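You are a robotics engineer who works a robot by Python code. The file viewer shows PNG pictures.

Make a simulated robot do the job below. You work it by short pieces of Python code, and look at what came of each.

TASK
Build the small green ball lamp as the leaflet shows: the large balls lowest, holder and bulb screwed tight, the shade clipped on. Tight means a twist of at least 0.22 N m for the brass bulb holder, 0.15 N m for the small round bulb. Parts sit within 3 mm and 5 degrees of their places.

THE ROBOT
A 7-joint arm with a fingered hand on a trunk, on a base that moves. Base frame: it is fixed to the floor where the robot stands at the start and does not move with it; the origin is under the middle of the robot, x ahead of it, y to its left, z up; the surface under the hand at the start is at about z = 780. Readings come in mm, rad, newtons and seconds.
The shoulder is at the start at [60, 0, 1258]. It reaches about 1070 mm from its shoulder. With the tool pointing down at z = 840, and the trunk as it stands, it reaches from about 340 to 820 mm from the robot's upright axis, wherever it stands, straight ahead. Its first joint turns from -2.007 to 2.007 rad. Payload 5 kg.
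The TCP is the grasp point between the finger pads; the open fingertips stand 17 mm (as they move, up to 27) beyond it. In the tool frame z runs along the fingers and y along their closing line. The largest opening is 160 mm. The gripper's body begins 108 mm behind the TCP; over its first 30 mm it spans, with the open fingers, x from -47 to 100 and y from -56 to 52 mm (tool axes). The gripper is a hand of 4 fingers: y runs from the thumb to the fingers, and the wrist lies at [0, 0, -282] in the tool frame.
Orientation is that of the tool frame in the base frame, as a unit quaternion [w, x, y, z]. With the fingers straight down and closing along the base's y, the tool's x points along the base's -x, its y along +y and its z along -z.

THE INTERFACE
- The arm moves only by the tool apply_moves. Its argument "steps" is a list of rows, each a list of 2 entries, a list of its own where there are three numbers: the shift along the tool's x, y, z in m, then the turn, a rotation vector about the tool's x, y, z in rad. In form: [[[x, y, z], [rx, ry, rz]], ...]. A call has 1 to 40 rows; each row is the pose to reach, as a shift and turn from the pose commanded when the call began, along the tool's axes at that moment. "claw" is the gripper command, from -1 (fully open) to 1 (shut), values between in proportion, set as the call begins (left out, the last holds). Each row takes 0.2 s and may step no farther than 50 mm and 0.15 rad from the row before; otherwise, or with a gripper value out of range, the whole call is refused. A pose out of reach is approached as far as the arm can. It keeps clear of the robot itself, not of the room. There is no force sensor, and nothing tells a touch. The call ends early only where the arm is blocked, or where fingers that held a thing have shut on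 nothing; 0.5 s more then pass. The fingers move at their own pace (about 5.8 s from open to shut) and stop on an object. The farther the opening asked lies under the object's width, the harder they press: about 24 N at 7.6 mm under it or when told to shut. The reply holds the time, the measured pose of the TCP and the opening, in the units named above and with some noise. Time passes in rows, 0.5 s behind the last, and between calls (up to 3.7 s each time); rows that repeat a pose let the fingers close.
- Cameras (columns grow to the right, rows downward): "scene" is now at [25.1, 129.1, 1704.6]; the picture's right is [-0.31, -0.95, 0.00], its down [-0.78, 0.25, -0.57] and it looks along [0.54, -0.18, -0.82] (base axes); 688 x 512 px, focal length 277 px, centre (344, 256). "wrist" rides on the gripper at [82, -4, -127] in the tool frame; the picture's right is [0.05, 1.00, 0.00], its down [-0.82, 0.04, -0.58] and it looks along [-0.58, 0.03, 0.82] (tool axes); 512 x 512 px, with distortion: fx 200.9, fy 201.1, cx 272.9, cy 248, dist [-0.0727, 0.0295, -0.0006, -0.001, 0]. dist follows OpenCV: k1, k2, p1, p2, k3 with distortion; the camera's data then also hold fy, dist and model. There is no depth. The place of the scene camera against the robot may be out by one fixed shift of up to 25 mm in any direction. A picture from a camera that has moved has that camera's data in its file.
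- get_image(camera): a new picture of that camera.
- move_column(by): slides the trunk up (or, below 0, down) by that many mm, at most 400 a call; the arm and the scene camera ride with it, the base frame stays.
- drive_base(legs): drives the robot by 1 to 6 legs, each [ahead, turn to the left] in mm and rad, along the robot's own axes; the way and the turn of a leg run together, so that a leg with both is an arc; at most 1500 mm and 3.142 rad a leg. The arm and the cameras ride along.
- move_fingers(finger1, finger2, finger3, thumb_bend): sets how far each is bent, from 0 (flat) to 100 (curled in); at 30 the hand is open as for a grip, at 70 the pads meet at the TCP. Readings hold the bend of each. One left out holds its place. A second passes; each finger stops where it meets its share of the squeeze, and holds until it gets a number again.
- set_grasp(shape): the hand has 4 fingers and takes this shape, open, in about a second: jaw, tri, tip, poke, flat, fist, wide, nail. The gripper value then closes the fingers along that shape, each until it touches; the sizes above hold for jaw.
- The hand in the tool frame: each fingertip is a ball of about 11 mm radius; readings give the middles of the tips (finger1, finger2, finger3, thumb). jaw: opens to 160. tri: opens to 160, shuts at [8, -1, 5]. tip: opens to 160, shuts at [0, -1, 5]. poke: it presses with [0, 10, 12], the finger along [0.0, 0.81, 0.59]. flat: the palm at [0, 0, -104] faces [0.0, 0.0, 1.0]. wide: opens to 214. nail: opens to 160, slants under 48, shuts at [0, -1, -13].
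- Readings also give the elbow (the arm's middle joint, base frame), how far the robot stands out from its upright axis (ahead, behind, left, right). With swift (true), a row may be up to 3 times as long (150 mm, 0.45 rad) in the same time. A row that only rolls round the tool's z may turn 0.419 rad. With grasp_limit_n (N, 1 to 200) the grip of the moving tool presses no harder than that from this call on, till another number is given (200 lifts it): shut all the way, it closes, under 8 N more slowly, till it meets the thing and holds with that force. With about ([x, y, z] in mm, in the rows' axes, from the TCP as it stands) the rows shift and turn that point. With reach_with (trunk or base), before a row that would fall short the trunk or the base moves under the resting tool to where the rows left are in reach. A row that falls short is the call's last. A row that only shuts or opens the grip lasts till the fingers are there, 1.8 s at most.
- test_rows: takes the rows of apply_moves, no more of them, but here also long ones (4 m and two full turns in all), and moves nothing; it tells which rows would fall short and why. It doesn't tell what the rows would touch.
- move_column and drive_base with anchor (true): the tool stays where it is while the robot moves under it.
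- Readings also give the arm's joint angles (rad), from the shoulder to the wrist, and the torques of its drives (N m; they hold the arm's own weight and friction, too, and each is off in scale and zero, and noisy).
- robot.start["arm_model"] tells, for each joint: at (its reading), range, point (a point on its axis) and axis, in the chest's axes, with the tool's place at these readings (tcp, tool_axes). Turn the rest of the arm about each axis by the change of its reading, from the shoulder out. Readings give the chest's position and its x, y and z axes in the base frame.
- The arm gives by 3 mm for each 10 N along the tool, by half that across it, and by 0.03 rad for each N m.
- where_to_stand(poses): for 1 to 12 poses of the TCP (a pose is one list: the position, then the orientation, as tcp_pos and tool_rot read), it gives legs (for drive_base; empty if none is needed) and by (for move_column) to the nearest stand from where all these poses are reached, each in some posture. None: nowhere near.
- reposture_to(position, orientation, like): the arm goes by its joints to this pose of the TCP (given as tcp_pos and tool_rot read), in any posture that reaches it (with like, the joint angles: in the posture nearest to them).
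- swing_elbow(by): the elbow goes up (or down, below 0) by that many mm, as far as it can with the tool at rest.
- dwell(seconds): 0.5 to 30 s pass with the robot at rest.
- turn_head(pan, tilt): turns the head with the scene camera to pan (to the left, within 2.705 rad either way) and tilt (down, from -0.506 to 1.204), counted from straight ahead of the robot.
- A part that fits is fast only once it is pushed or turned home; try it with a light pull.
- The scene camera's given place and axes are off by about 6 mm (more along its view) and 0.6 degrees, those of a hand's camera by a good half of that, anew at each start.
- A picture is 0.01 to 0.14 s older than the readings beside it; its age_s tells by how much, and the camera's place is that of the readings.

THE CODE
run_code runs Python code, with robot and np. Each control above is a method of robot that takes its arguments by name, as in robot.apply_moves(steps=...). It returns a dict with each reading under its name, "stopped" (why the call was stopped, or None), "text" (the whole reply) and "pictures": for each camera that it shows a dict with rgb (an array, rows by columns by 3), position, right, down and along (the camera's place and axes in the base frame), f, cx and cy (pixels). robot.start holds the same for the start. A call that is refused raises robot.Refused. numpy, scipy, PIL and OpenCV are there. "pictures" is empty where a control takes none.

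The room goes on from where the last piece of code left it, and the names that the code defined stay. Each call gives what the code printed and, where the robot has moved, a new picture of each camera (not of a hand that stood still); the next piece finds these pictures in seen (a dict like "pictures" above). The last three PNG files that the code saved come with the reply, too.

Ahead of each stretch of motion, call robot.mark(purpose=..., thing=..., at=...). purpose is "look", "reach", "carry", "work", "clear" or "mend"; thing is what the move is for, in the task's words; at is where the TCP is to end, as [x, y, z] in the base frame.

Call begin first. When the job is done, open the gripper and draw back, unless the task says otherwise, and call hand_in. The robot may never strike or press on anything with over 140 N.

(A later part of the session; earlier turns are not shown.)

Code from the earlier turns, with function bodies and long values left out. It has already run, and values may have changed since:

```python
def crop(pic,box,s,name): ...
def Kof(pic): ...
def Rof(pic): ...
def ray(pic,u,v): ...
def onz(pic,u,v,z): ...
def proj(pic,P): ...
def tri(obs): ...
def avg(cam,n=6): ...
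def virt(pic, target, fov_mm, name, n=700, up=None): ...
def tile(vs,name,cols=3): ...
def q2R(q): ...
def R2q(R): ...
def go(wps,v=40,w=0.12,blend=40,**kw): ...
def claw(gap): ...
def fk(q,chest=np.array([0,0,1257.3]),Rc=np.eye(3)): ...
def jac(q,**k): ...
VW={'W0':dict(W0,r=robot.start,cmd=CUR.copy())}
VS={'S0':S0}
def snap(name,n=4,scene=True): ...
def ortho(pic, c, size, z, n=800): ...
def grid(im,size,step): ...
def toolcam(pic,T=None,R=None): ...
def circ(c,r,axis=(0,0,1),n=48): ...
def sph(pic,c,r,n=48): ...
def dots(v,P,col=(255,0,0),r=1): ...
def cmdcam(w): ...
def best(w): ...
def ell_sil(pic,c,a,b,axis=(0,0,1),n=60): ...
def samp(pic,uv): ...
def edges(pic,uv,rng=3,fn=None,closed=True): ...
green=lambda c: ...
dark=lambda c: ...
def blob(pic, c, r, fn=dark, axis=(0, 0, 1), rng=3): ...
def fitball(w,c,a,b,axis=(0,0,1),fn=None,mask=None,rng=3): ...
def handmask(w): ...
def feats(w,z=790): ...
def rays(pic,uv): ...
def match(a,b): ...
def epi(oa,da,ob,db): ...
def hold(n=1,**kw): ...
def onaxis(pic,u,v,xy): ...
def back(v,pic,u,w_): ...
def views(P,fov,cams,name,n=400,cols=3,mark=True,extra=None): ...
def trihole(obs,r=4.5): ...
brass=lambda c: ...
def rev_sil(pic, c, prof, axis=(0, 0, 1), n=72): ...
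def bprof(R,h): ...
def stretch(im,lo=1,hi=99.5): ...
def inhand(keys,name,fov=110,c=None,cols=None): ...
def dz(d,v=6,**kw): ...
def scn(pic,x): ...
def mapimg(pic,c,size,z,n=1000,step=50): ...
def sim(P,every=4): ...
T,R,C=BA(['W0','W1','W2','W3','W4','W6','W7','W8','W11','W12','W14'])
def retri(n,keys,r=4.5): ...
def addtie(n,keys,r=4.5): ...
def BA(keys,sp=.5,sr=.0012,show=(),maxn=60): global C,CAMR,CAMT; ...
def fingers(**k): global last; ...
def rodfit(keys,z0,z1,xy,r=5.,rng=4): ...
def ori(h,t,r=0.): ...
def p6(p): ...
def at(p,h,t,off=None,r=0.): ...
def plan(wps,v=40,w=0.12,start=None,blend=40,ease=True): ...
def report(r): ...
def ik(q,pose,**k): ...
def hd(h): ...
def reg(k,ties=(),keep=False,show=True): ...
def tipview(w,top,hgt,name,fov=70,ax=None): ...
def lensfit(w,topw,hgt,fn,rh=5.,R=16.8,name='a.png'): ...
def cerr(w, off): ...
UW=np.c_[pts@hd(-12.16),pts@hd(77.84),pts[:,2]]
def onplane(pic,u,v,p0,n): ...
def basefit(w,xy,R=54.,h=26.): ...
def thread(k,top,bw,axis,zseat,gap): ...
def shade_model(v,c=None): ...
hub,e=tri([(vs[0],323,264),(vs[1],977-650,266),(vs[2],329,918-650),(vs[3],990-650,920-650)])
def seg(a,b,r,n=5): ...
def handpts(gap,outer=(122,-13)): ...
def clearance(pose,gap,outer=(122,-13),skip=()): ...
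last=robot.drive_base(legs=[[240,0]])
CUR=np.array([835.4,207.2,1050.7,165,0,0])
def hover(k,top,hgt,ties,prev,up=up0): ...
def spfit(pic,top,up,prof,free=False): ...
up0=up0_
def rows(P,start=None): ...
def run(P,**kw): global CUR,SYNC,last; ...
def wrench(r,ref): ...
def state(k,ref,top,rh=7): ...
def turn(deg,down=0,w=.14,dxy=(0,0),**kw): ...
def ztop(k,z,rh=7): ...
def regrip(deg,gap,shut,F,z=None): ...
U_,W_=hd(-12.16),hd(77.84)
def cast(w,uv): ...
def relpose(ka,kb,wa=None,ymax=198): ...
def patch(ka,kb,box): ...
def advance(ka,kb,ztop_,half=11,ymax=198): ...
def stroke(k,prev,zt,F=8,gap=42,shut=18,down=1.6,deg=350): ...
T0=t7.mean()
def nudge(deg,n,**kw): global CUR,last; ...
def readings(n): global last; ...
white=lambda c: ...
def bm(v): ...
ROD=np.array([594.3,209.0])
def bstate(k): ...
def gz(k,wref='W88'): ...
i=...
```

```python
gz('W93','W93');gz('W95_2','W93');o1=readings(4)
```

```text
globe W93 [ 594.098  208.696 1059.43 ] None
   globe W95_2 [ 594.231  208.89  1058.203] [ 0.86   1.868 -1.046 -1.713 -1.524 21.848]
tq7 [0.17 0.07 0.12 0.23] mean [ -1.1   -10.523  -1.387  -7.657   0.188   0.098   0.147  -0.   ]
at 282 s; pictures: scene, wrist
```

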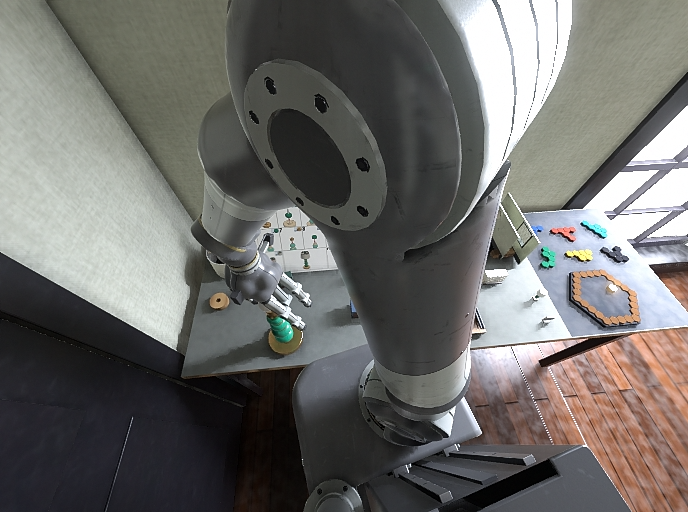

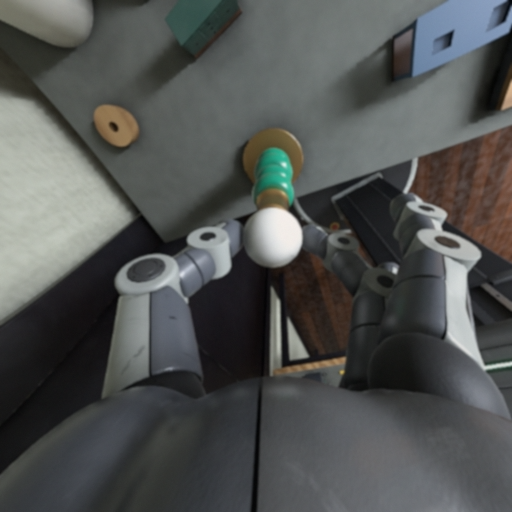

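```python
B=CUR.copy();B[3]=215;B[2]=1063.8;B[:2]+=[-.4,-.4]
run(np.vstack([[CUR]*2,plan([B],w=.4)]),claw=claw(58));snap('W96',scene=False);bstate('W96');gz('W96')
hold(1,claw=claw(30),grasp_limit_n=10);ref=np.array(last['joint torques'])
B=CUR.copy();B[2]-=2;run(np.array([B]))
for i in range(6):
    o=nudge(4,1);m=(np.sum(readings(2)[:,6]-T0)+o[0])/3;print('step',i,'twist %.2f'%m)
    if m>.2:break
snap('W97',scene=False);bstate('W97');inhand(['W96','W97'],'c.png',110,c=[0,0,30])
```

```text
# 126 t 285.9 stop None cmd [ 594.912  209.442 1063.8    215.       0.       0.   ] err [-0.212  0.858 -2.4  ] rot [ 0.001 -0.002  0.   ] gap 55.9
   q [-0.435, 0.14, 0.195, 2.358, -0.237, 0.75, -1.716] tq [-1.26, -10.36, -0.76, -7.23, -0.05, 0.12, 0.07] 
   tips [[29.2, 125.7, -14.3], [-0.1, 39.3, 7.2], [-30.6, 124.7, -15.0], [0.5, -41.1, 4.1]]
  snap W96 cam in tool [  82.866   -3.499 -129.356] [-0.493 -0.465  1.467]
   >> W96 z-cmd -1.40 xy [594.122 210.028] Fz -1.0 tq7 0.07 globe [-1.313 -0.033  4.967] px [271.365 238.799]
   globe W96 [ 593.786  209.686 1060.203] None
# 127 t 287.8 stop None cmd [ 594.912  209.442 1063.8    215.       0.       0.   ] err [-0.112  0.758 -2.8  ] rot [ 0.002  0.001 -0.002] gap 39.9
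   q [-0.435, 0.14, 0.194, 2.358, -0.239, 0.75, -1.712] tq [-1.21, -11.85, -0.49, -8.3, 0.35, 0.13, 0.1] 
   tips [[29.7, 99.5, 2.8], [0.0, 29.7, 5.5], [-30.1, 98.2, 2.8], [0.1, -32.3, 4.6]]
# 128 t 288.2 stop None cmd [ 594.912  209.442 1061.8    215.       0.       0.   ] err [-0.012  0.758 -1.3  ] rot [ 0.003 -0.001 -0.002] gap 39.9
   q [-0.435, 0.141, 0.194, 2.358, -0.239, 0.747, -1.712] tq [-1.61, -10.55, -2.04, -7.53, 0.12, 0.05, 0.04] 
   tips [[29.9, 95.2, 4.9], [0.0, 29.7, 5.5], [-30.1, 94.9, 3.9], [0.1, -32.3, 4.6]]
288.9 None h 211.0 twist 0.15 lag 0.004 gap 39.9 [-7.34, 0.33, 0.09] [0.0, 29.7, 5.5] [0.1, -32.3, 4.6]
mean 0.15258064516129033
tq7 [0.2  0.23] mean [-0.735 -9.97  -0.98  -6.875  0.32   0.09   0.215  0.006]
step 0 twist 0.16
290.9 None h 207.0 twist 0.18 lag 0.008 gap 40.0 [-7.73, 0.33, 0.22] [0.0, 29.7, 5.5] [0.1, -32.3, 4.6]
mean 0.18258064516129033
tq7 [0.28 0.3 ] mean [ -1.59  -10.45   -1.325  -7.35    0.405   0.075   0.29    0.008]
step 1 twist 0.22
  snap W97 cam in tool [  81.646   -4.916 -128.614] [-0.491 -0.464  1.468]
   >> W97 z-cmd 0.08 xy [594.244 209.732] Fz 5.2 tq7 0.3 globe [-0.592 -0.064  3.223] px [271.346 239.243]
at 292 s; pictures: scene, wrist, c.png
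```

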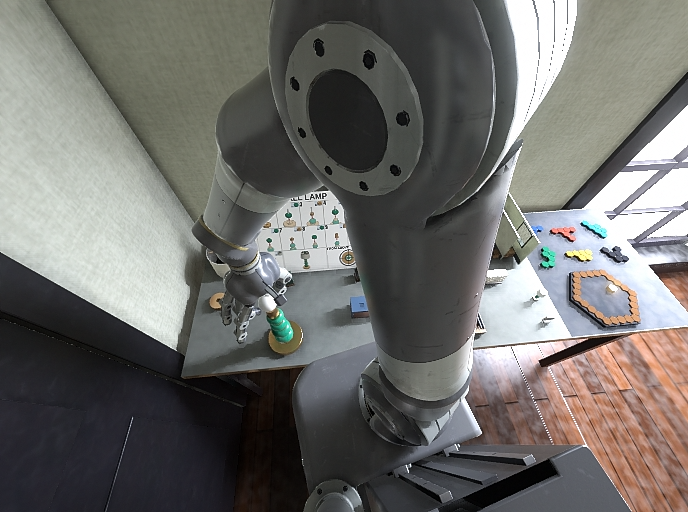

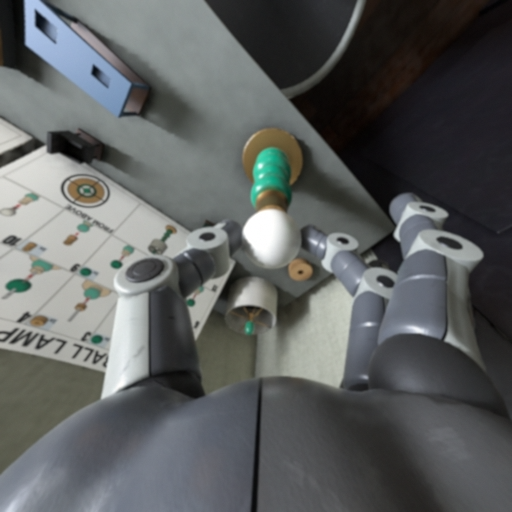

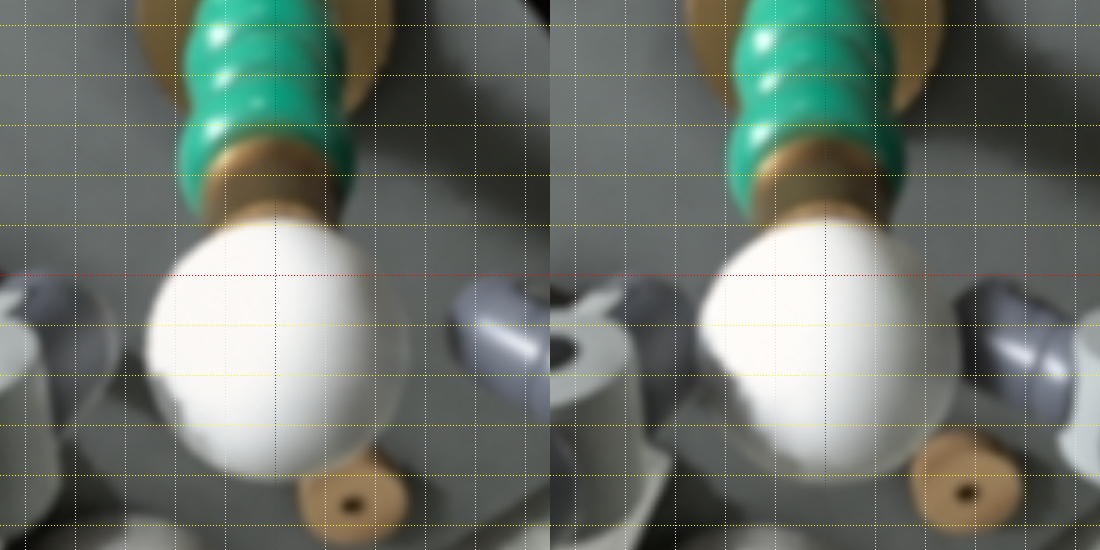

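```python
o1=readings(4);print('twist',o1[:,6].mean()-T0)
if o1[:,6].mean()-T0>.18:
    robot.mark(purpose='clear',thing='small round bulb',at=[594,209,1120])
    B=CUR.copy();B[2]+=1.5;run(np.array([B]*5),claw=claw(60));snap('W98');print('spring-back mrad',relpose('W97','W98',ymax=185)[1:])
    bstate('W98');gz('W98');w=reg('W98',[]);print(basefit(w,ROD))
    crop(VS['W98'],(225,270,325,370),8,'b.png')
tile([virt(C['W81'],hub-[0,0,20],130,None,n=700),virt(best(VW['W84']),hub-[0,0,20],130,None,n=700),virt(C['W62'],hub-[0,0,0],130,None,n=700),virt(best(VW['W69']),hub-[0,0,10],170,None,n=700)],'a.png',2)
```

```text
tq7 [0.32 0.25 0.2  0.26] mean [ -1.167 -10.303  -1.323  -7.2     0.422   0.077   0.258   0.008]
twist 0.21008064516129032
# 131 t 295.4 stop None cmd [ 594.912  209.442 1063.3    207.       0.       0.   ] err [-1.212  0.058 -0.9  ] rot [ 0.002 -0.001  0.001] gap 59.1
   q [-0.447, 0.14, 0.182, 2.358, -0.234, 0.75, -1.581] tq [-0.85, -10.4, -0.83, -6.86, 0.17, 0.11, 0.08] 
   tips [[30.0, 122.7, -14.5], [0.1, 39.9, 5.9], [-29.1, 122.6, -13.2], [0.4, -42.0, 4.3]]
  snap W98 cam in tool [  79.066   -3.939 -128.397] [-0.488 -0.467  1.467]
spring-back mrad (array([ 0.054,  0.365,  1.269,  0.499,  0.816, -5.761]), np.float64(0.07531023480295573))
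   >> W98 z-cmd -0.60 xy [594.632 209.826] Fz 4.7 tq7 0.08 globe [-0.377 -0.081  4.056] px [271.348 238.417]
   globe W98 [ 594.072  209.414 1060.306] None
res 0.1698962485736046 tie px 0.10349207848757022 T [  83.43    -2.753 -126.351] +- [0.259 0.211 0.533] dR [-0.004 -0.004  0.   ]
   W98 tcp-cmd [-0.375 -0.045 -0.686] [ 0.    -0.001  0.   ] vs readings [-0.189 -0.858 -0.178 -0.722  0.108 -0.56 ]
(array([594.946, 209.497,  54.949]), 55, np.float64(0.31605917283398294))
at 295 s; pictures: scene, wrist, b.png, a.png
```

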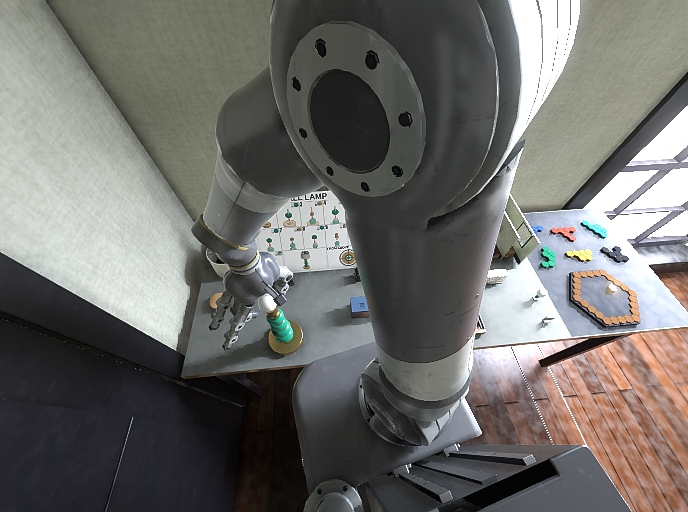

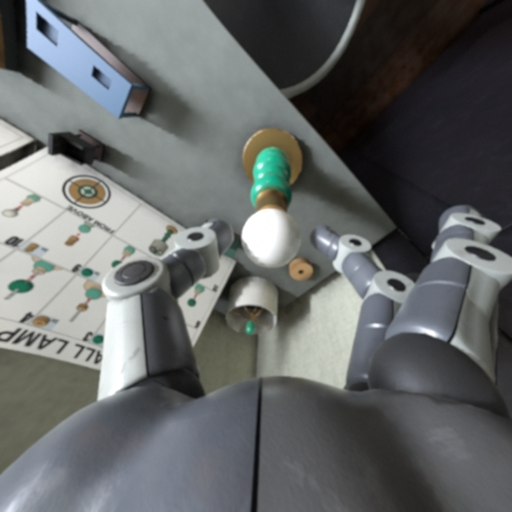

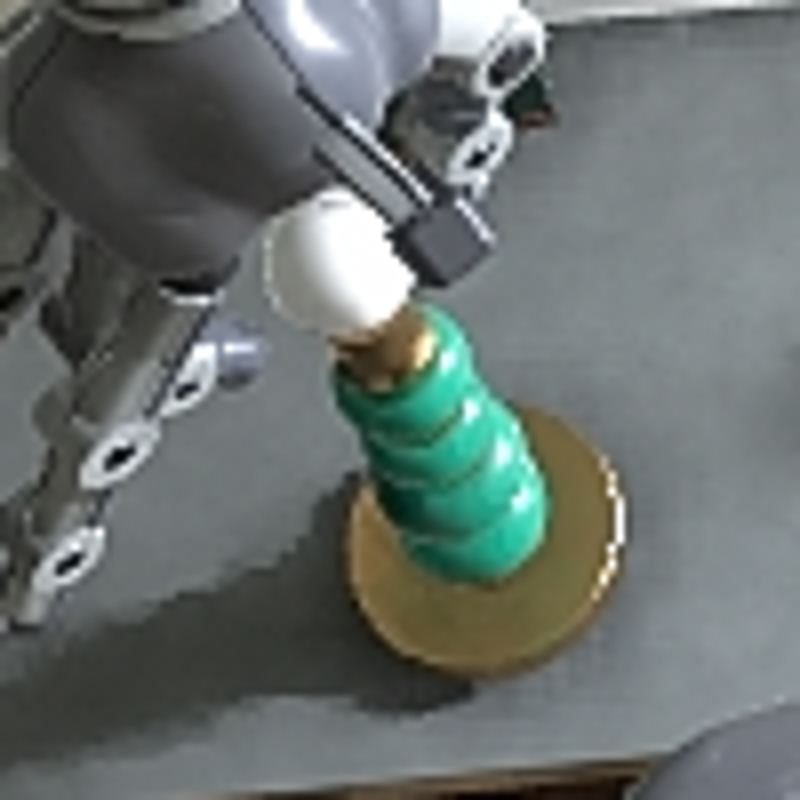

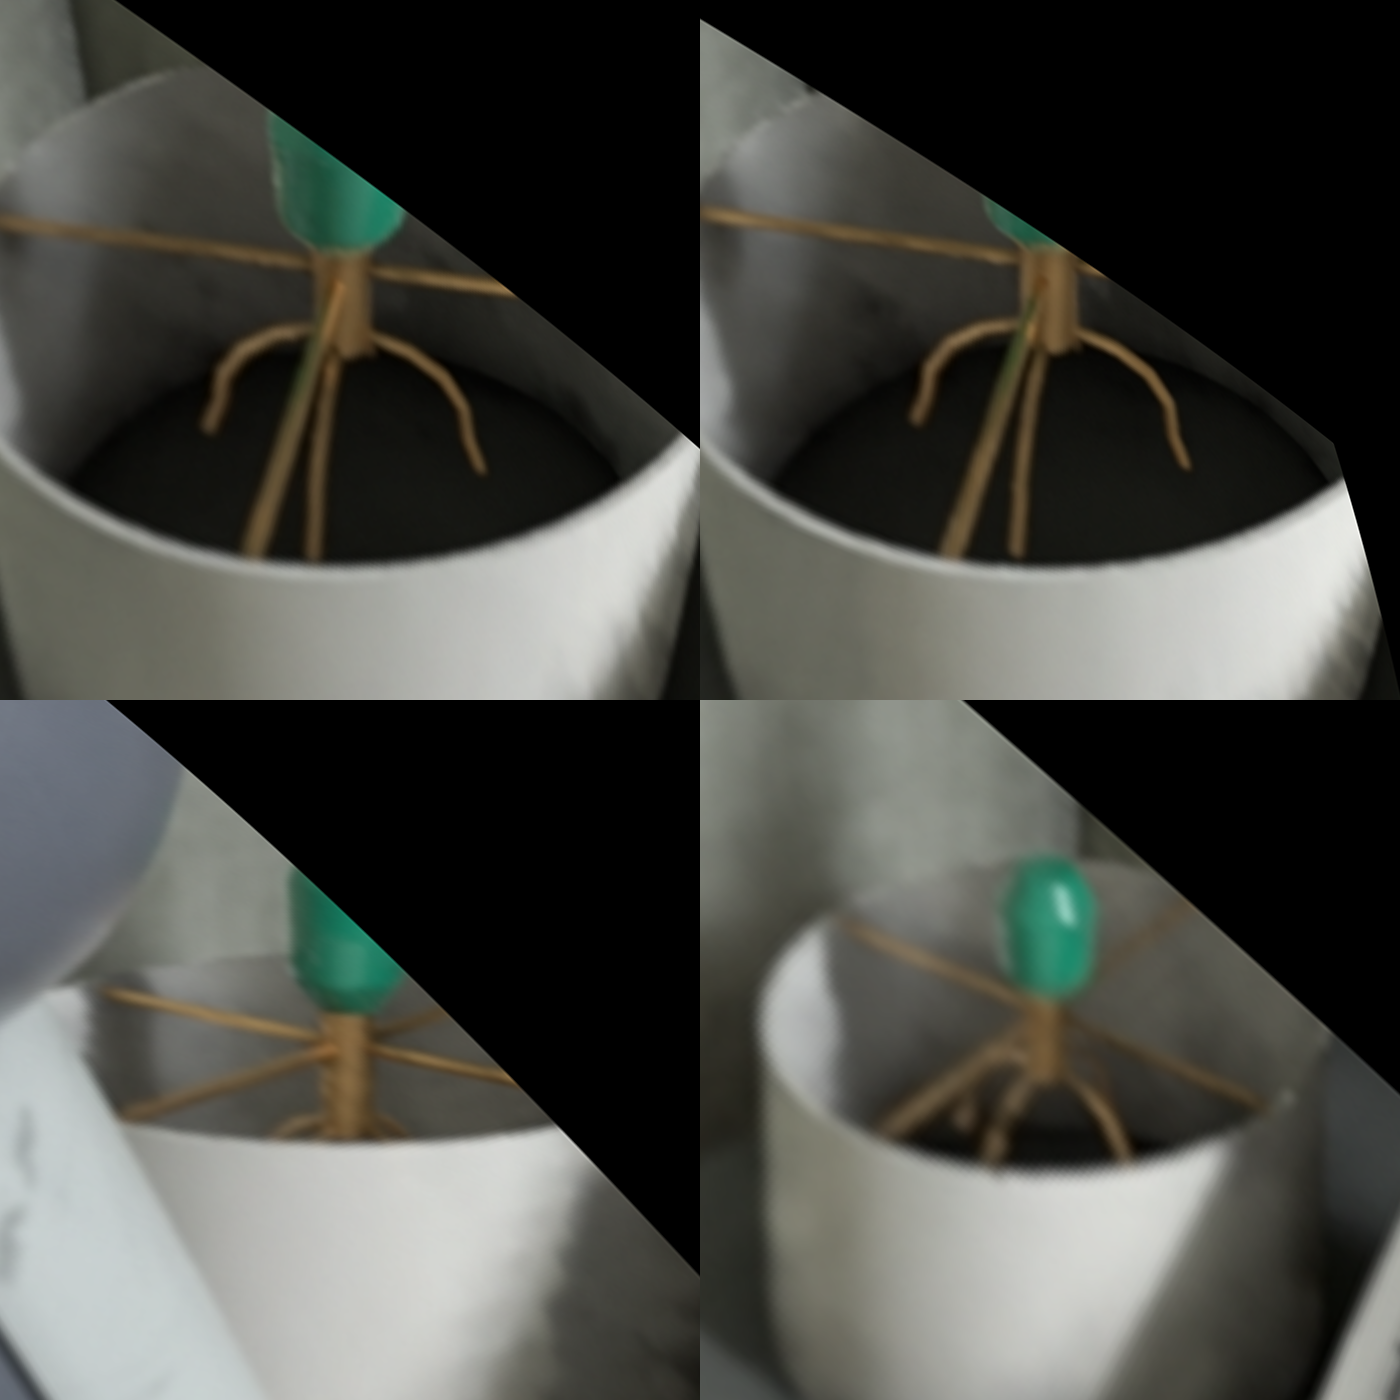

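```python
va=virt(C['W81'],hub-[0,0,20],130,None,n=700);vb=virt(best(VW['W84']),hub-[0,0,20],130,None,n=700);vc=virt(C['W62'],hub,130,None,n=700);vd=virt(best(VW['W69']),hub-[0,0,10],170,None,n=700);ve=virt(C['W48'],hub-[0,0,15],190,None,n=900)
h2,e=tri([(va,342,268),(vb,348,266),(vc,347,343),(vd,346,310)]);print('hub',h2,e)
print('arm root',onaxis(va,344,333,h2[:2]),onaxis(vb,351,330,h2[:2]),'knob bottom',onaxis(vc,348,305,h2[:2]),'top',onaxis(vd,351,165,h2[:2]))
for o in([(va,208,432),(vb,216,424),(ve,347,470)],[(va,484,470),(vb,487,467),(ve,550,597)],[(vb,317,555),(ve,375,620)]):
    p,e=tri(o);print('arm tip',p,e,np.linalg.norm(p[:2]-h2[:2]))
for v_,uv in((va,(0,220)),(va,(255,550)),(vd,(140,222)),(vd,(560,408))):
    p=onz(v_,*uv,h2[2])-h2;print('spoke',np.degrees(np.arctan2(p[1],p[0])),np.linalg.norm(p))
OB={'shade':(h2[0],h2[1],73,875),'stand':(793,409,31,802),'lamp':(594.5,209.3,30,1083)}
for h in range(195,300,15): print(h,clearance(at([h2[0],h2[1],892],h,0),44,skip=['shade']))
m=UW[:,0]>1000;print('back wall u',np.sort(UW[m,0]).round(0))
print('table back edge',onz(C['W48'],318,257,779.3)@U_,'corner',tri([(best(VW['W75']),270,365),(C['W6'],324,5)]))
```

```text
hub [951.28  349.719 868.882] [0.78, 0.47, 0.38, 0.5]
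arm root [951.234 350.03  852.476] [951.426 348.76  853.247] knob bottom [951.599 349.264 876.221] top [951.913 348.759 909.702]
arm tip [955.146 378.711 817.619] [0.99, 1.03, 0.87] 29.248177813067986
arm tip [949.245 321.564 821.05 ] [0.49, 0.53, 0.24] 28.22898372013715
arm tip [923.936 350.857 821.071] [0.13, 0.13] 27.36812624463841
spoke 86.90709012298099 63.62620696950665
spoke 176.45053831434757 61.867635853519
spoke 85.97840181696898 66.39446301405631
spoke -94.75225698086301 61.22386878956533
195 {'stand': 105.9, 'lamp': 249.6, 'cab': 162.2, 'leaf': 36.0, 'wall': 10.1}
210 {'stand': 92.8, 'lamp': 251.2, 'cab': 170.8, 'leaf': 47.1, 'wall': 21.8}
225 {'stand': 86.3, 'lamp': 259.7, 'cab': 163.0, 'leaf': 61.9, 'wall': 41.1}
240 {'stand': 86.5, 'lamp': 251.0, 'cab': 138.4, 'leaf': 64.4, 'wall': 66.7}
255 {'stand': 87.7, 'lamp': 228.5, 'cab': 114.9, 'leaf': 46.5, 'wall': 83.7}
270 {'stand': 85.7, 'lamp': 216.0, 'cab': 95.4, 'leaf': 32.2, 'wall': 83.9}
285 {'stand': 90.4, 'lamp': 215.8, 'cab': 79.9, 'leaf': 26.5, 'wall': 84.0}
back wall u []
table back edge 1004.1597663750656 corner (array([1142.463,  461.1  ,  832.961]), [11.73, 11.73])
at 295 s; pictures: none, as the robot has not moved
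```

```python
knob=np.array([951.4,349.5,892.])
b=CUR.copy();b[2]=1125;b[3]=211
g=at(knob+[1,0,50],243,0,[0,0,5]);m=at([800,290,1110],232,0)
P=plan([b,m,g],v=38,blend=50,w=.14)
G=at(knob,243,0,[0,0,5]);L=G.copy();L[2]=1060;Hh=at([*ROD,1215],235,0,[0,0,5]);M2=at([730,262,1220],238,0);S=Hh.copy();S[2]=1120
Q=np.vstack([P,plan([G],start=g),plan([L,M2,Hh],start=G,blend=50),plan([S],start=Hh)]);sim(Q)
print(robot.test_rows(steps=rows(Q[::2]))['text'])
t=robot.test_rows(steps=rows(np.vstack([P,[G]])))['text'];print(t)
if t.startswith('every'):
    robot.mark(purpose='reach',thing='shade',at=[951,349,897])
    run(P[:4]) if False else None
    run(P,claw=claw(52));snap('W99');w=reg('W99',[]);print(cerr(w,[0,0,5]))
    v=virt(w,knob-[0,0,10],120,None,n=720);dots(v,np.array([[*knob[:2],z] for z in range(850,915,10)]));dots(v,circ([*knob[:2],873],68),(255,255,0));tile([v],'a.png',1)
```

```text
[ 594.912  209.442 1075.127  207.767    0.       0.   ] [-0.443  0.113  0.185  2.345 -0.24   0.797 -1.613] 0.0
[ 683.683  244.512 1120.663  220.107    0.       0.   ] [-0.41   0.235  0.179  2.033 -0.328  1.025 -1.929] 0.0
[ 811.975  295.069 1097.184  232.768    0.       0.   ] [-0.39   0.572  0.185  1.587 -0.437  1.166 -2.2  ] 0.0
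[906.199 331.602 997.798 239.674   0.      0.   ] [-0.402  0.947  0.18   1.185 -0.501  1.203 -2.347] 0.0
[952.15 349.5  934.5  243.     0.     0.  ] [-0.421  1.193  0.174  0.869 -0.541  1.286 -2.46 ] 0.0
[951.4   349.5   936.163 243.      0.      0.   ] [-0.421  1.187  0.174  0.875 -0.541  1.285 -2.459] 0.0
[ 920.28   337.262 1082.632  242.299    0.       0.   ] [-0.411  0.894  0.176  1.053 -0.555  1.428 -2.494] 0.0
[ 800.648  290.215 1172.134  239.602    0.       0.   ] [-0.373  0.464  0.208  1.555 -0.478  1.337 -2.386] 0.0
[ 667.136  237.679 1222.692  236.615    0.       0.   ] [-0.356  0.07   0.231  1.951 -0.389  1.323 -2.337] 0.0
[ 594.3    209.    1208.889  235.       0.       0.   ] [-0.364 -0.113  0.241  2.182 -0.318  1.258 -2.293] 0.0
[ 594.3  209.  1120.   235.     0.     0. ] [-0.368  0.021  0.255  2.305 -0.259  0.953 -2.157] 0.0
every row is in reach
fingertips at the last pose, as now bent (base frame): [[475.0, 255.0, 1134.0], [561.0, 232.0, 1114.0], [511.0, 303.0, 1133.0], [628.0, 185.0, 1116.0]]
every row is in reach
fingertips at the last pose, as now bent (base frame): [[827.0, 378.0, 911.0], [915.0, 367.0, 891.0], [856.0, 431.0, 910.0], [988.0, 330.0, 893.0]]
# 132 t 299.1 stop None cmd [952.4 349.5 947.  243.    0.    0. ] err [-1.2 -0.6  0.9] rot [-0.005  0.004  0.002] gap 52.6
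   q [-0.421, 1.173, 0.175, 0.88, -0.546, 1.3, -2.464] tq [-1.12, -26.36, -0.3, -9.86, 0.1, 0.1, 0.1] 
   tips [[30.1, 122.9, -12.3], [0.4, 36.6, 6.7], [-29.8, 125.3, -14.9], [-0.4, -39.1, 4.0]]
  snap W99 cam in tool [  80.535   -3.747 -125.412] [-0.492 -0.471  1.465]
res 0.17021661544557945 tie px 0.10595229752956499 T [  83.354   -2.671 -126.208] +- [0.28  0.236 0.546] dR [-0.004 -0.004  0.   ]
   W99 tcp-cmd [-1.174  0.279  0.271] [-0.003  0.002  0.001] vs readings [ 0.  0.  0.  0.  0. -0.]
[-1.183  0.262  0.271]
at 299 s; pictures: scene, wrist, a.png
```

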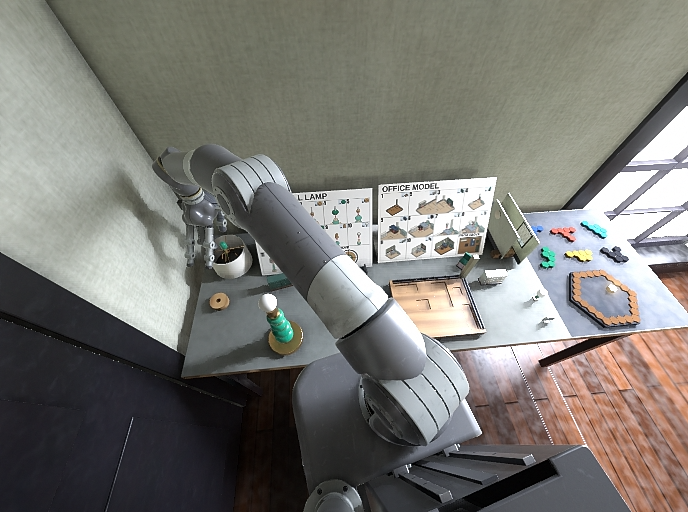

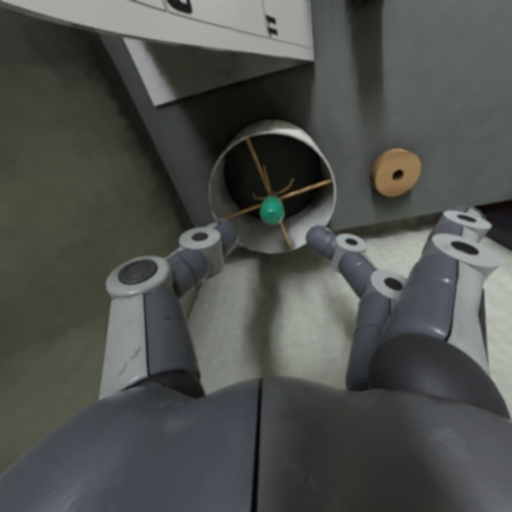

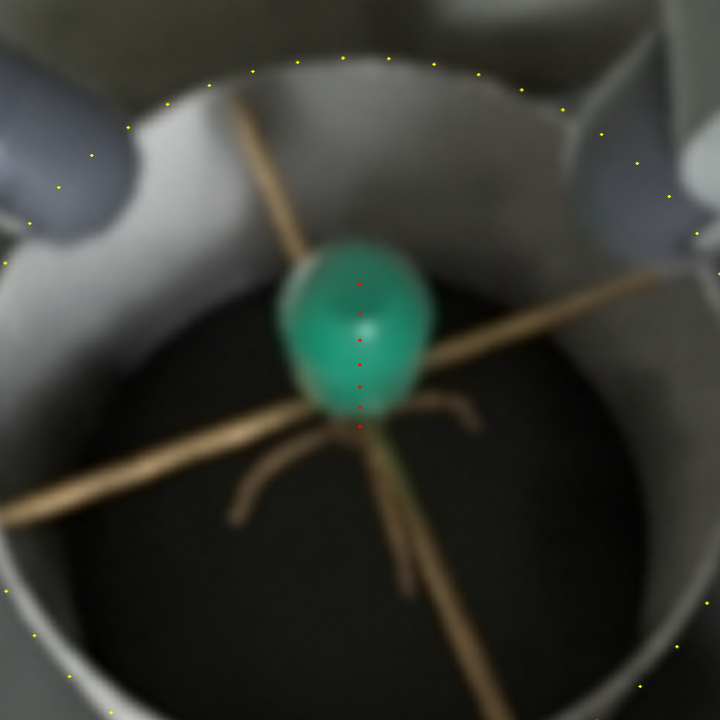

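```python
e=cerr(C['W99'],[0,0,5])
go([at(np.array([950.9,349.7,891.5])-e,243,0,[0,0,5])],v=14,claw=claw(42));snap('W100',scene=False)
hold(1,claw=claw(13),grasp_limit_n=16);snap('W101',scene=False)
inhand(['W100','W101'],'c.png',160,c=[0,0,25])
```

```text
# 133 t 300.6 stop None cmd [952.083 349.438 896.229 243.      0.      0.   ] err [-0.483 -1.338 -1.329] rot [-0.004 -0.     0.002] gap 40.6
   q [-0.421, 1.257, 0.178, 0.852, -0.539, 1.23, -2.435] tq [-0.98, -26.53, -0.22, -9.14, 0.24, 0.14, 0.15] 
   tips [[30.1, 122.4, -12.7], [0.3, 31.5, 7.0], [-30.2, 124.1, -14.9], [0.2, -33.5, 4.9]]
  snap W100 cam in tool [  80.832   -3.293 -127.386] [-0.494 -0.468  1.467]
# 134 t 301.7 stop None cmd [952.083 349.438 896.229 243.      0.      0.   ] err [-0.483 -1.438 -1.329] rot [-0.004 -0.     0.002] gap 19.2
   q [-0.421, 1.255, 0.178, 0.853, -0.539, 1.229, -2.435] tq [-1.13, -26.21, 0.13, -8.79, 0.07, 0.12, -0.04] 
   tips [[29.7, 113.3, -4.8], [-0.1, 18.4, 5.5], [-29.8, 114.1, -6.6], [0.5, -20.2, 2.2]]
  snap W101 cam in tool [  80.832   -3.293 -127.286] [-0.493 -0.468  1.467]
at 302 s; pictures: scene, wrist, c.png
```

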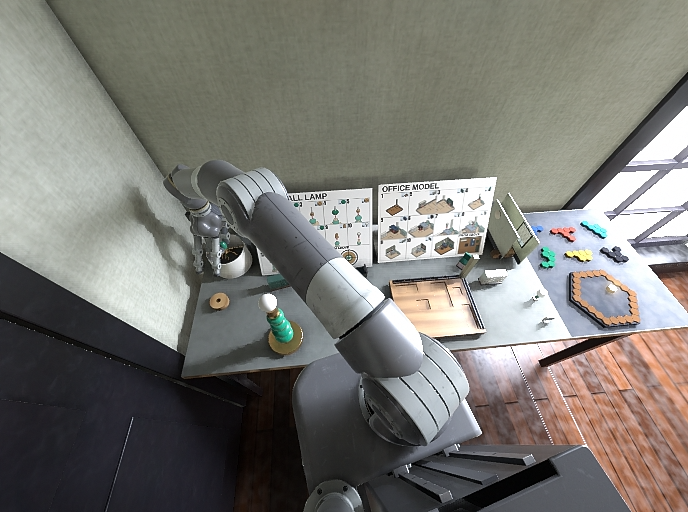

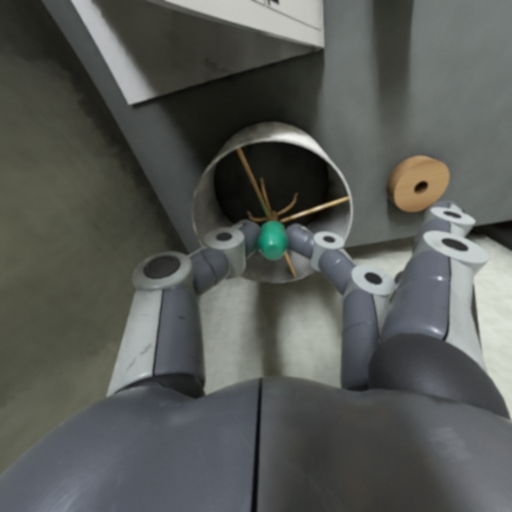

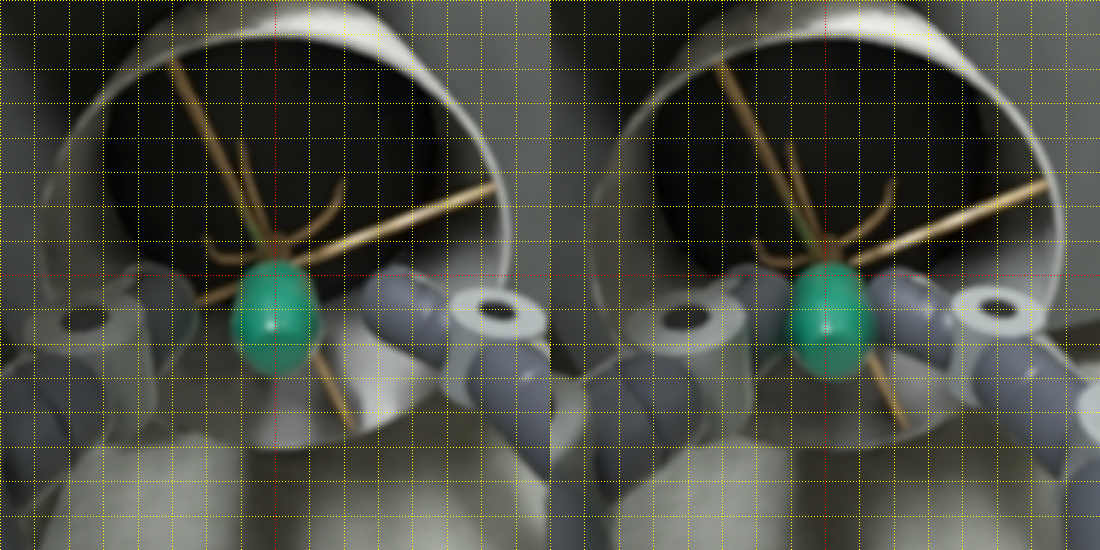

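```python
robot.mark(purpose='carry',thing='shade',at=[594,209,1126])
ROD=np.array([594.5,209.3])
L=CUR.copy();L[2]=1030
M1=at(740*U_+515*W_+[0,0,1195],239,0);Hh=at([*(ROD+[.8,0]),1212],235,0,[0,0,5])
P=plan([L,M1,Hh],v=30,blend=70)
t=robot.test_rows(steps=rows(P))['text'];print(t)
if t.startswith('every'):
    run(P);snap('W102');inhand(['W101','W102'],'c.png',160,c=[0,0,25]);crop(VS['W102'],(190,220,330,360),6,'a.png')
```

```text
every row is in reach
fingertips at the last pose, as now bent (base frame): [[484.0, 249.0, 1222.0], [579.0, 220.0, 1212.0], [518.0, 299.0, 1223.0], [611.0, 197.0, 1214.0]]
# 135 t 306.7 stop None cmd [ 595.3  209.3 1217.   235.     0.     0. ] err [-0.2 -1.4  0.4] rot [ 0.004 -0.003  0.   ] gap 19.2
   q [-0.386, -0.124, 0.215, 2.175, -0.321, 1.274, -2.304] tq [-0.87, -7.84, -2.25, -9.79, 0.06, 0.11, -0.01] 
   tips [[29.6, 94.4, 3.9], [-0.1, 18.4, 5.5], [-30.3, 94.2, 3.8], [0.5, -20.2, 2.2]]
  snap W102 cam in tool [  80.945   -2.474 -125.763] [-0.492 -0.466  1.467]
at 307 s; pictures: scene, wrist, c.png, a.png
```

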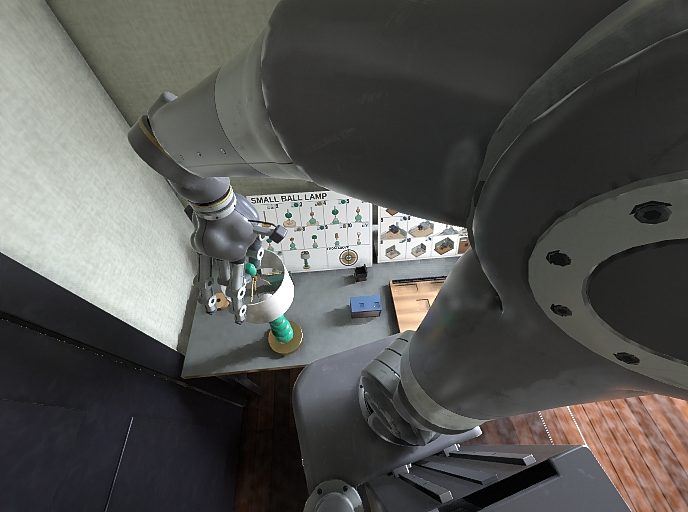

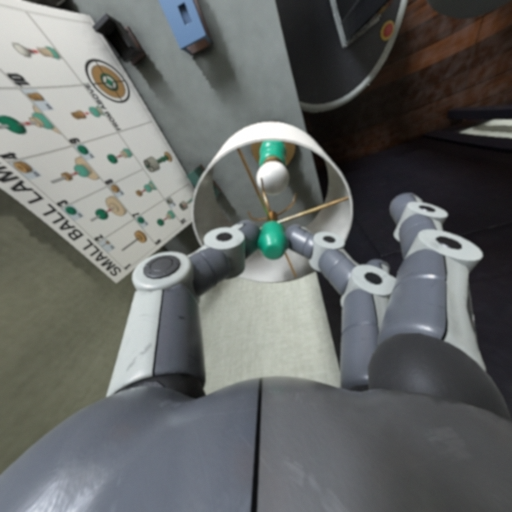

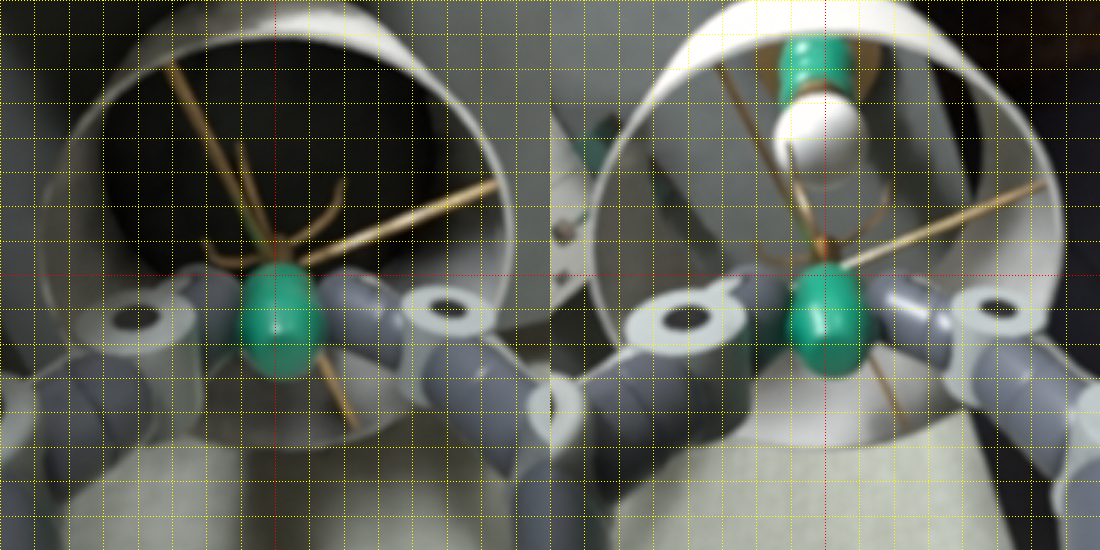

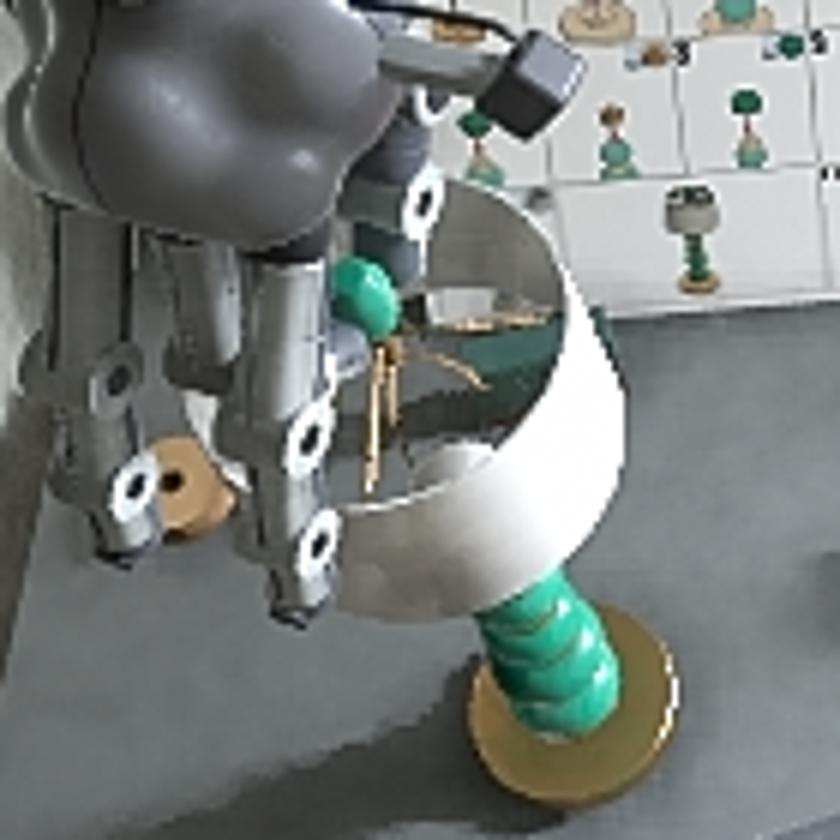

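```python
zg=best(VW['W101'])['t'][2];print('grasp z',zg)
v=virt(toolcam(VW['W101']),[0,0,25],160,None,n=550,up=np.array([1.,0,0]))
zt=zg-820.3
tips=np.array([onplane(v,*uv,[0,0,zt],np.array([0,0,1.])) for uv in((206,240),(343,181),(239,143))]);print(tips,(tips[0]+tips[1])/2)
print('rim',[blob(toolcam(VW[k]),[0,0,zg-873],68,None,up0)[:2] for k in('W100','W101','W102')])
cl=np.array([0.2,0.2,zg-829]);ref=np.array(last['joint torques'])
w=best(VW['W102']);print(fitball(w,[*ROD,1059.5],22.7,22.7),cerr(w,cl))
go([at(np.r_[ROD,1059.5+24]-cerr(w,cl)*[1,1,0],235,0,cl)],v=14);snap('W103');ref=np.array(last['joint torques'])
def sstate(k,name='a.png'):
    w=best(VW[k]);tc=toolcam(VW[k]);b0=w['R'].inv().apply(np.r_[ROD,1059.5]-w['t']);c,e=fitball(tc,b0,22.7,22.7);c2=onplane(tc,*proj(tc,c)[0],b0,np.array([0,0,1.]))
    kn=patch('W102',k,(256,226,290,262));print('   >>',k,'z',w['t'][2].round(1),'z-cmd %.2f'%(w['t'][2]-VW[k]['cmd'][2]),'Fz %.1f'%wrench(VW[k]['r'],ref),'bulb in tool',c2,'pred',b0,'knob px',kn)
    return w['t'][2]
sstate('W103');inhand(['W102','W103'],'c.png',130,c=[0,0,40])
```

```text
grasp z 895.6665136228092
[[-12.536 -24.972  75.367]
 [ 10.363  25.199  75.367]
 [ 24.369 -11.536  75.367]] [-1.087  0.113 75.367]
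rim [(array([ 0.171,  0.051, 22.667]), np.float64(66.94923401457227)), (array([-0.688,  0.35 , 22.667]), np.float64(67.43155218886311)), (array([ 0.411, -0.002, 22.667]), np.float64(67.7118717212368))]
(array([ 593.943,  208.869, 1062.415]), np.float64(0.05131762269195225)) [-0.455 -0.133  0.107]
# 136 t 308.6 stop None cmd [ 595.233  209.482 1150.167  235.       0.       0.   ] err [-1.533 -0.082 -1.067] rot [ 0.004  0.    -0.001] gap 19.2
   q [-0.391, -0.03, 0.225, 2.274, -0.269, 1.047, -2.206] tq [-1.34, -8.55, -1.45, -9.24, 0.24, 0.03, -0.03] 
   tips [[29.6, 94.4, 3.9], [-0.1, 18.4, 5.5], [-30.3, 94.2, 3.8], [0.5, -20.2, 2.2]]
  snap W103 cam in tool [  81.292   -4.528 -127.407] [-0.49  -0.465  1.464]
   >> W103 z 1149.5 z-cmd -0.71 Fz -0.0 bulb in tool [ 0.65  -0.051 89.952] pred [ 0.127 -0.639 89.952] knob px [-0.033 -0.071]
at 309 s; pictures: scene, wrist, c.png
```

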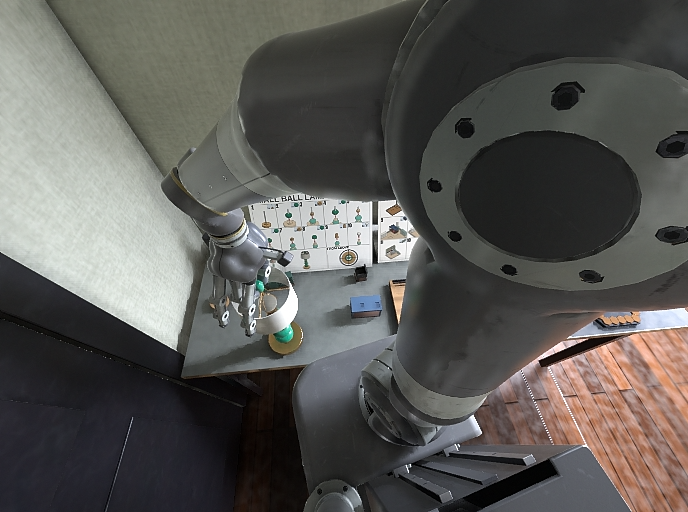

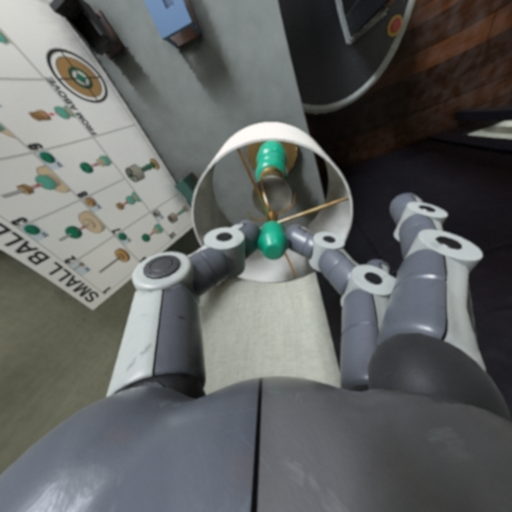

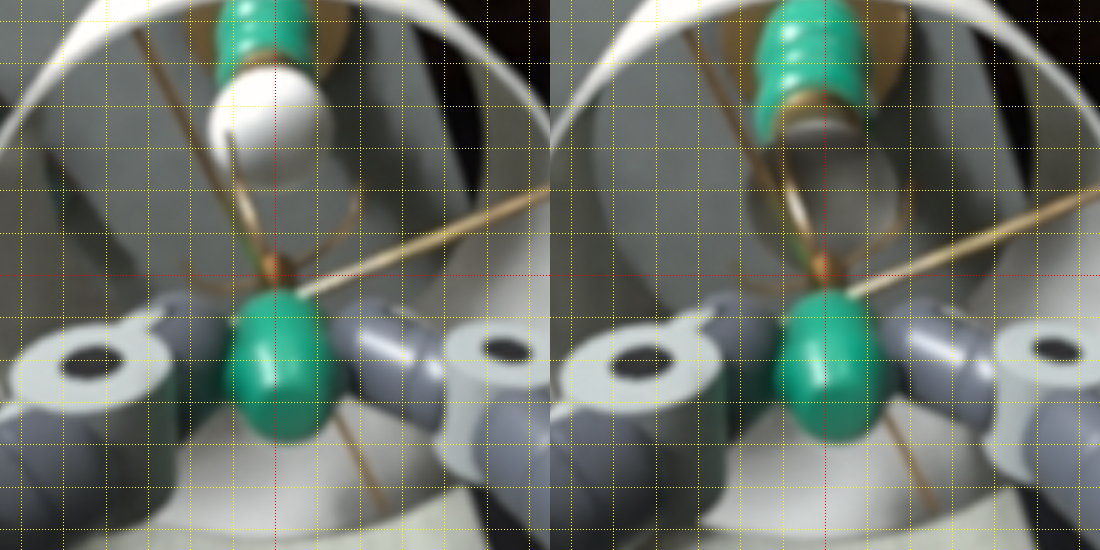

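```python
import inspect
print(CUR, cl)
print(last['text'][:1500])
from PIL import Image
Image.fromarray(VW['W103']['rgb']).resize((1024,1024)).save('a.png')
p=robot.get_image(camera='scene')['pictures']['scene']
Image.fromarray(p['rgb']).resize((1376,1024)).save('b.png')
```

```text
[ 595.233  209.482 1150.167  235.       0.       0.   ] [ 0.2    0.2   66.667]
t: 308.6
tcp_pos: [593.7, 209.4, 1149.1]
tool_rot: [0.001, -0.461, 0.887, 0.002]
finger_gap: 19.2
shape: tip
bend: [27.0, 66.0, 27.0, 66.0]
fingertips: [[29.6, 94.4, 3.9], [-0.1, 18.4, 5.5], [-30.3, 94.2, 3.8], [0.5, -20.2, 2.2]]
joint angles: [-0.391, -0.03, 0.225, 2.274, -0.269, 1.047, -2.206]
joint torques: [-1.34, -8.55, -1.45, -9.24, 0.24, 0.03, -0.03]
elbow: [321.6, 17.4, 1645.2]
joints allow a turn about the tool's z of: [5.061, -0.698]
trunk travel left (down, up): [-867.0, 123.0]
robot x, y, heading: [242.8, 2.7, -0.004]
stands out: [425.0, 302.0, 345.0, 345.0]
chest position: [240.6, -0.0, 1258.0]
chest axes: [[1.0, -0.0016, 0.0], [0.0016, 1.0, -0.0001], [0.0, 0.0001, 1.0]]
head pan, tilt: [-0.312, 0.965]
at 309 s; pictures: a.png, b.png
```

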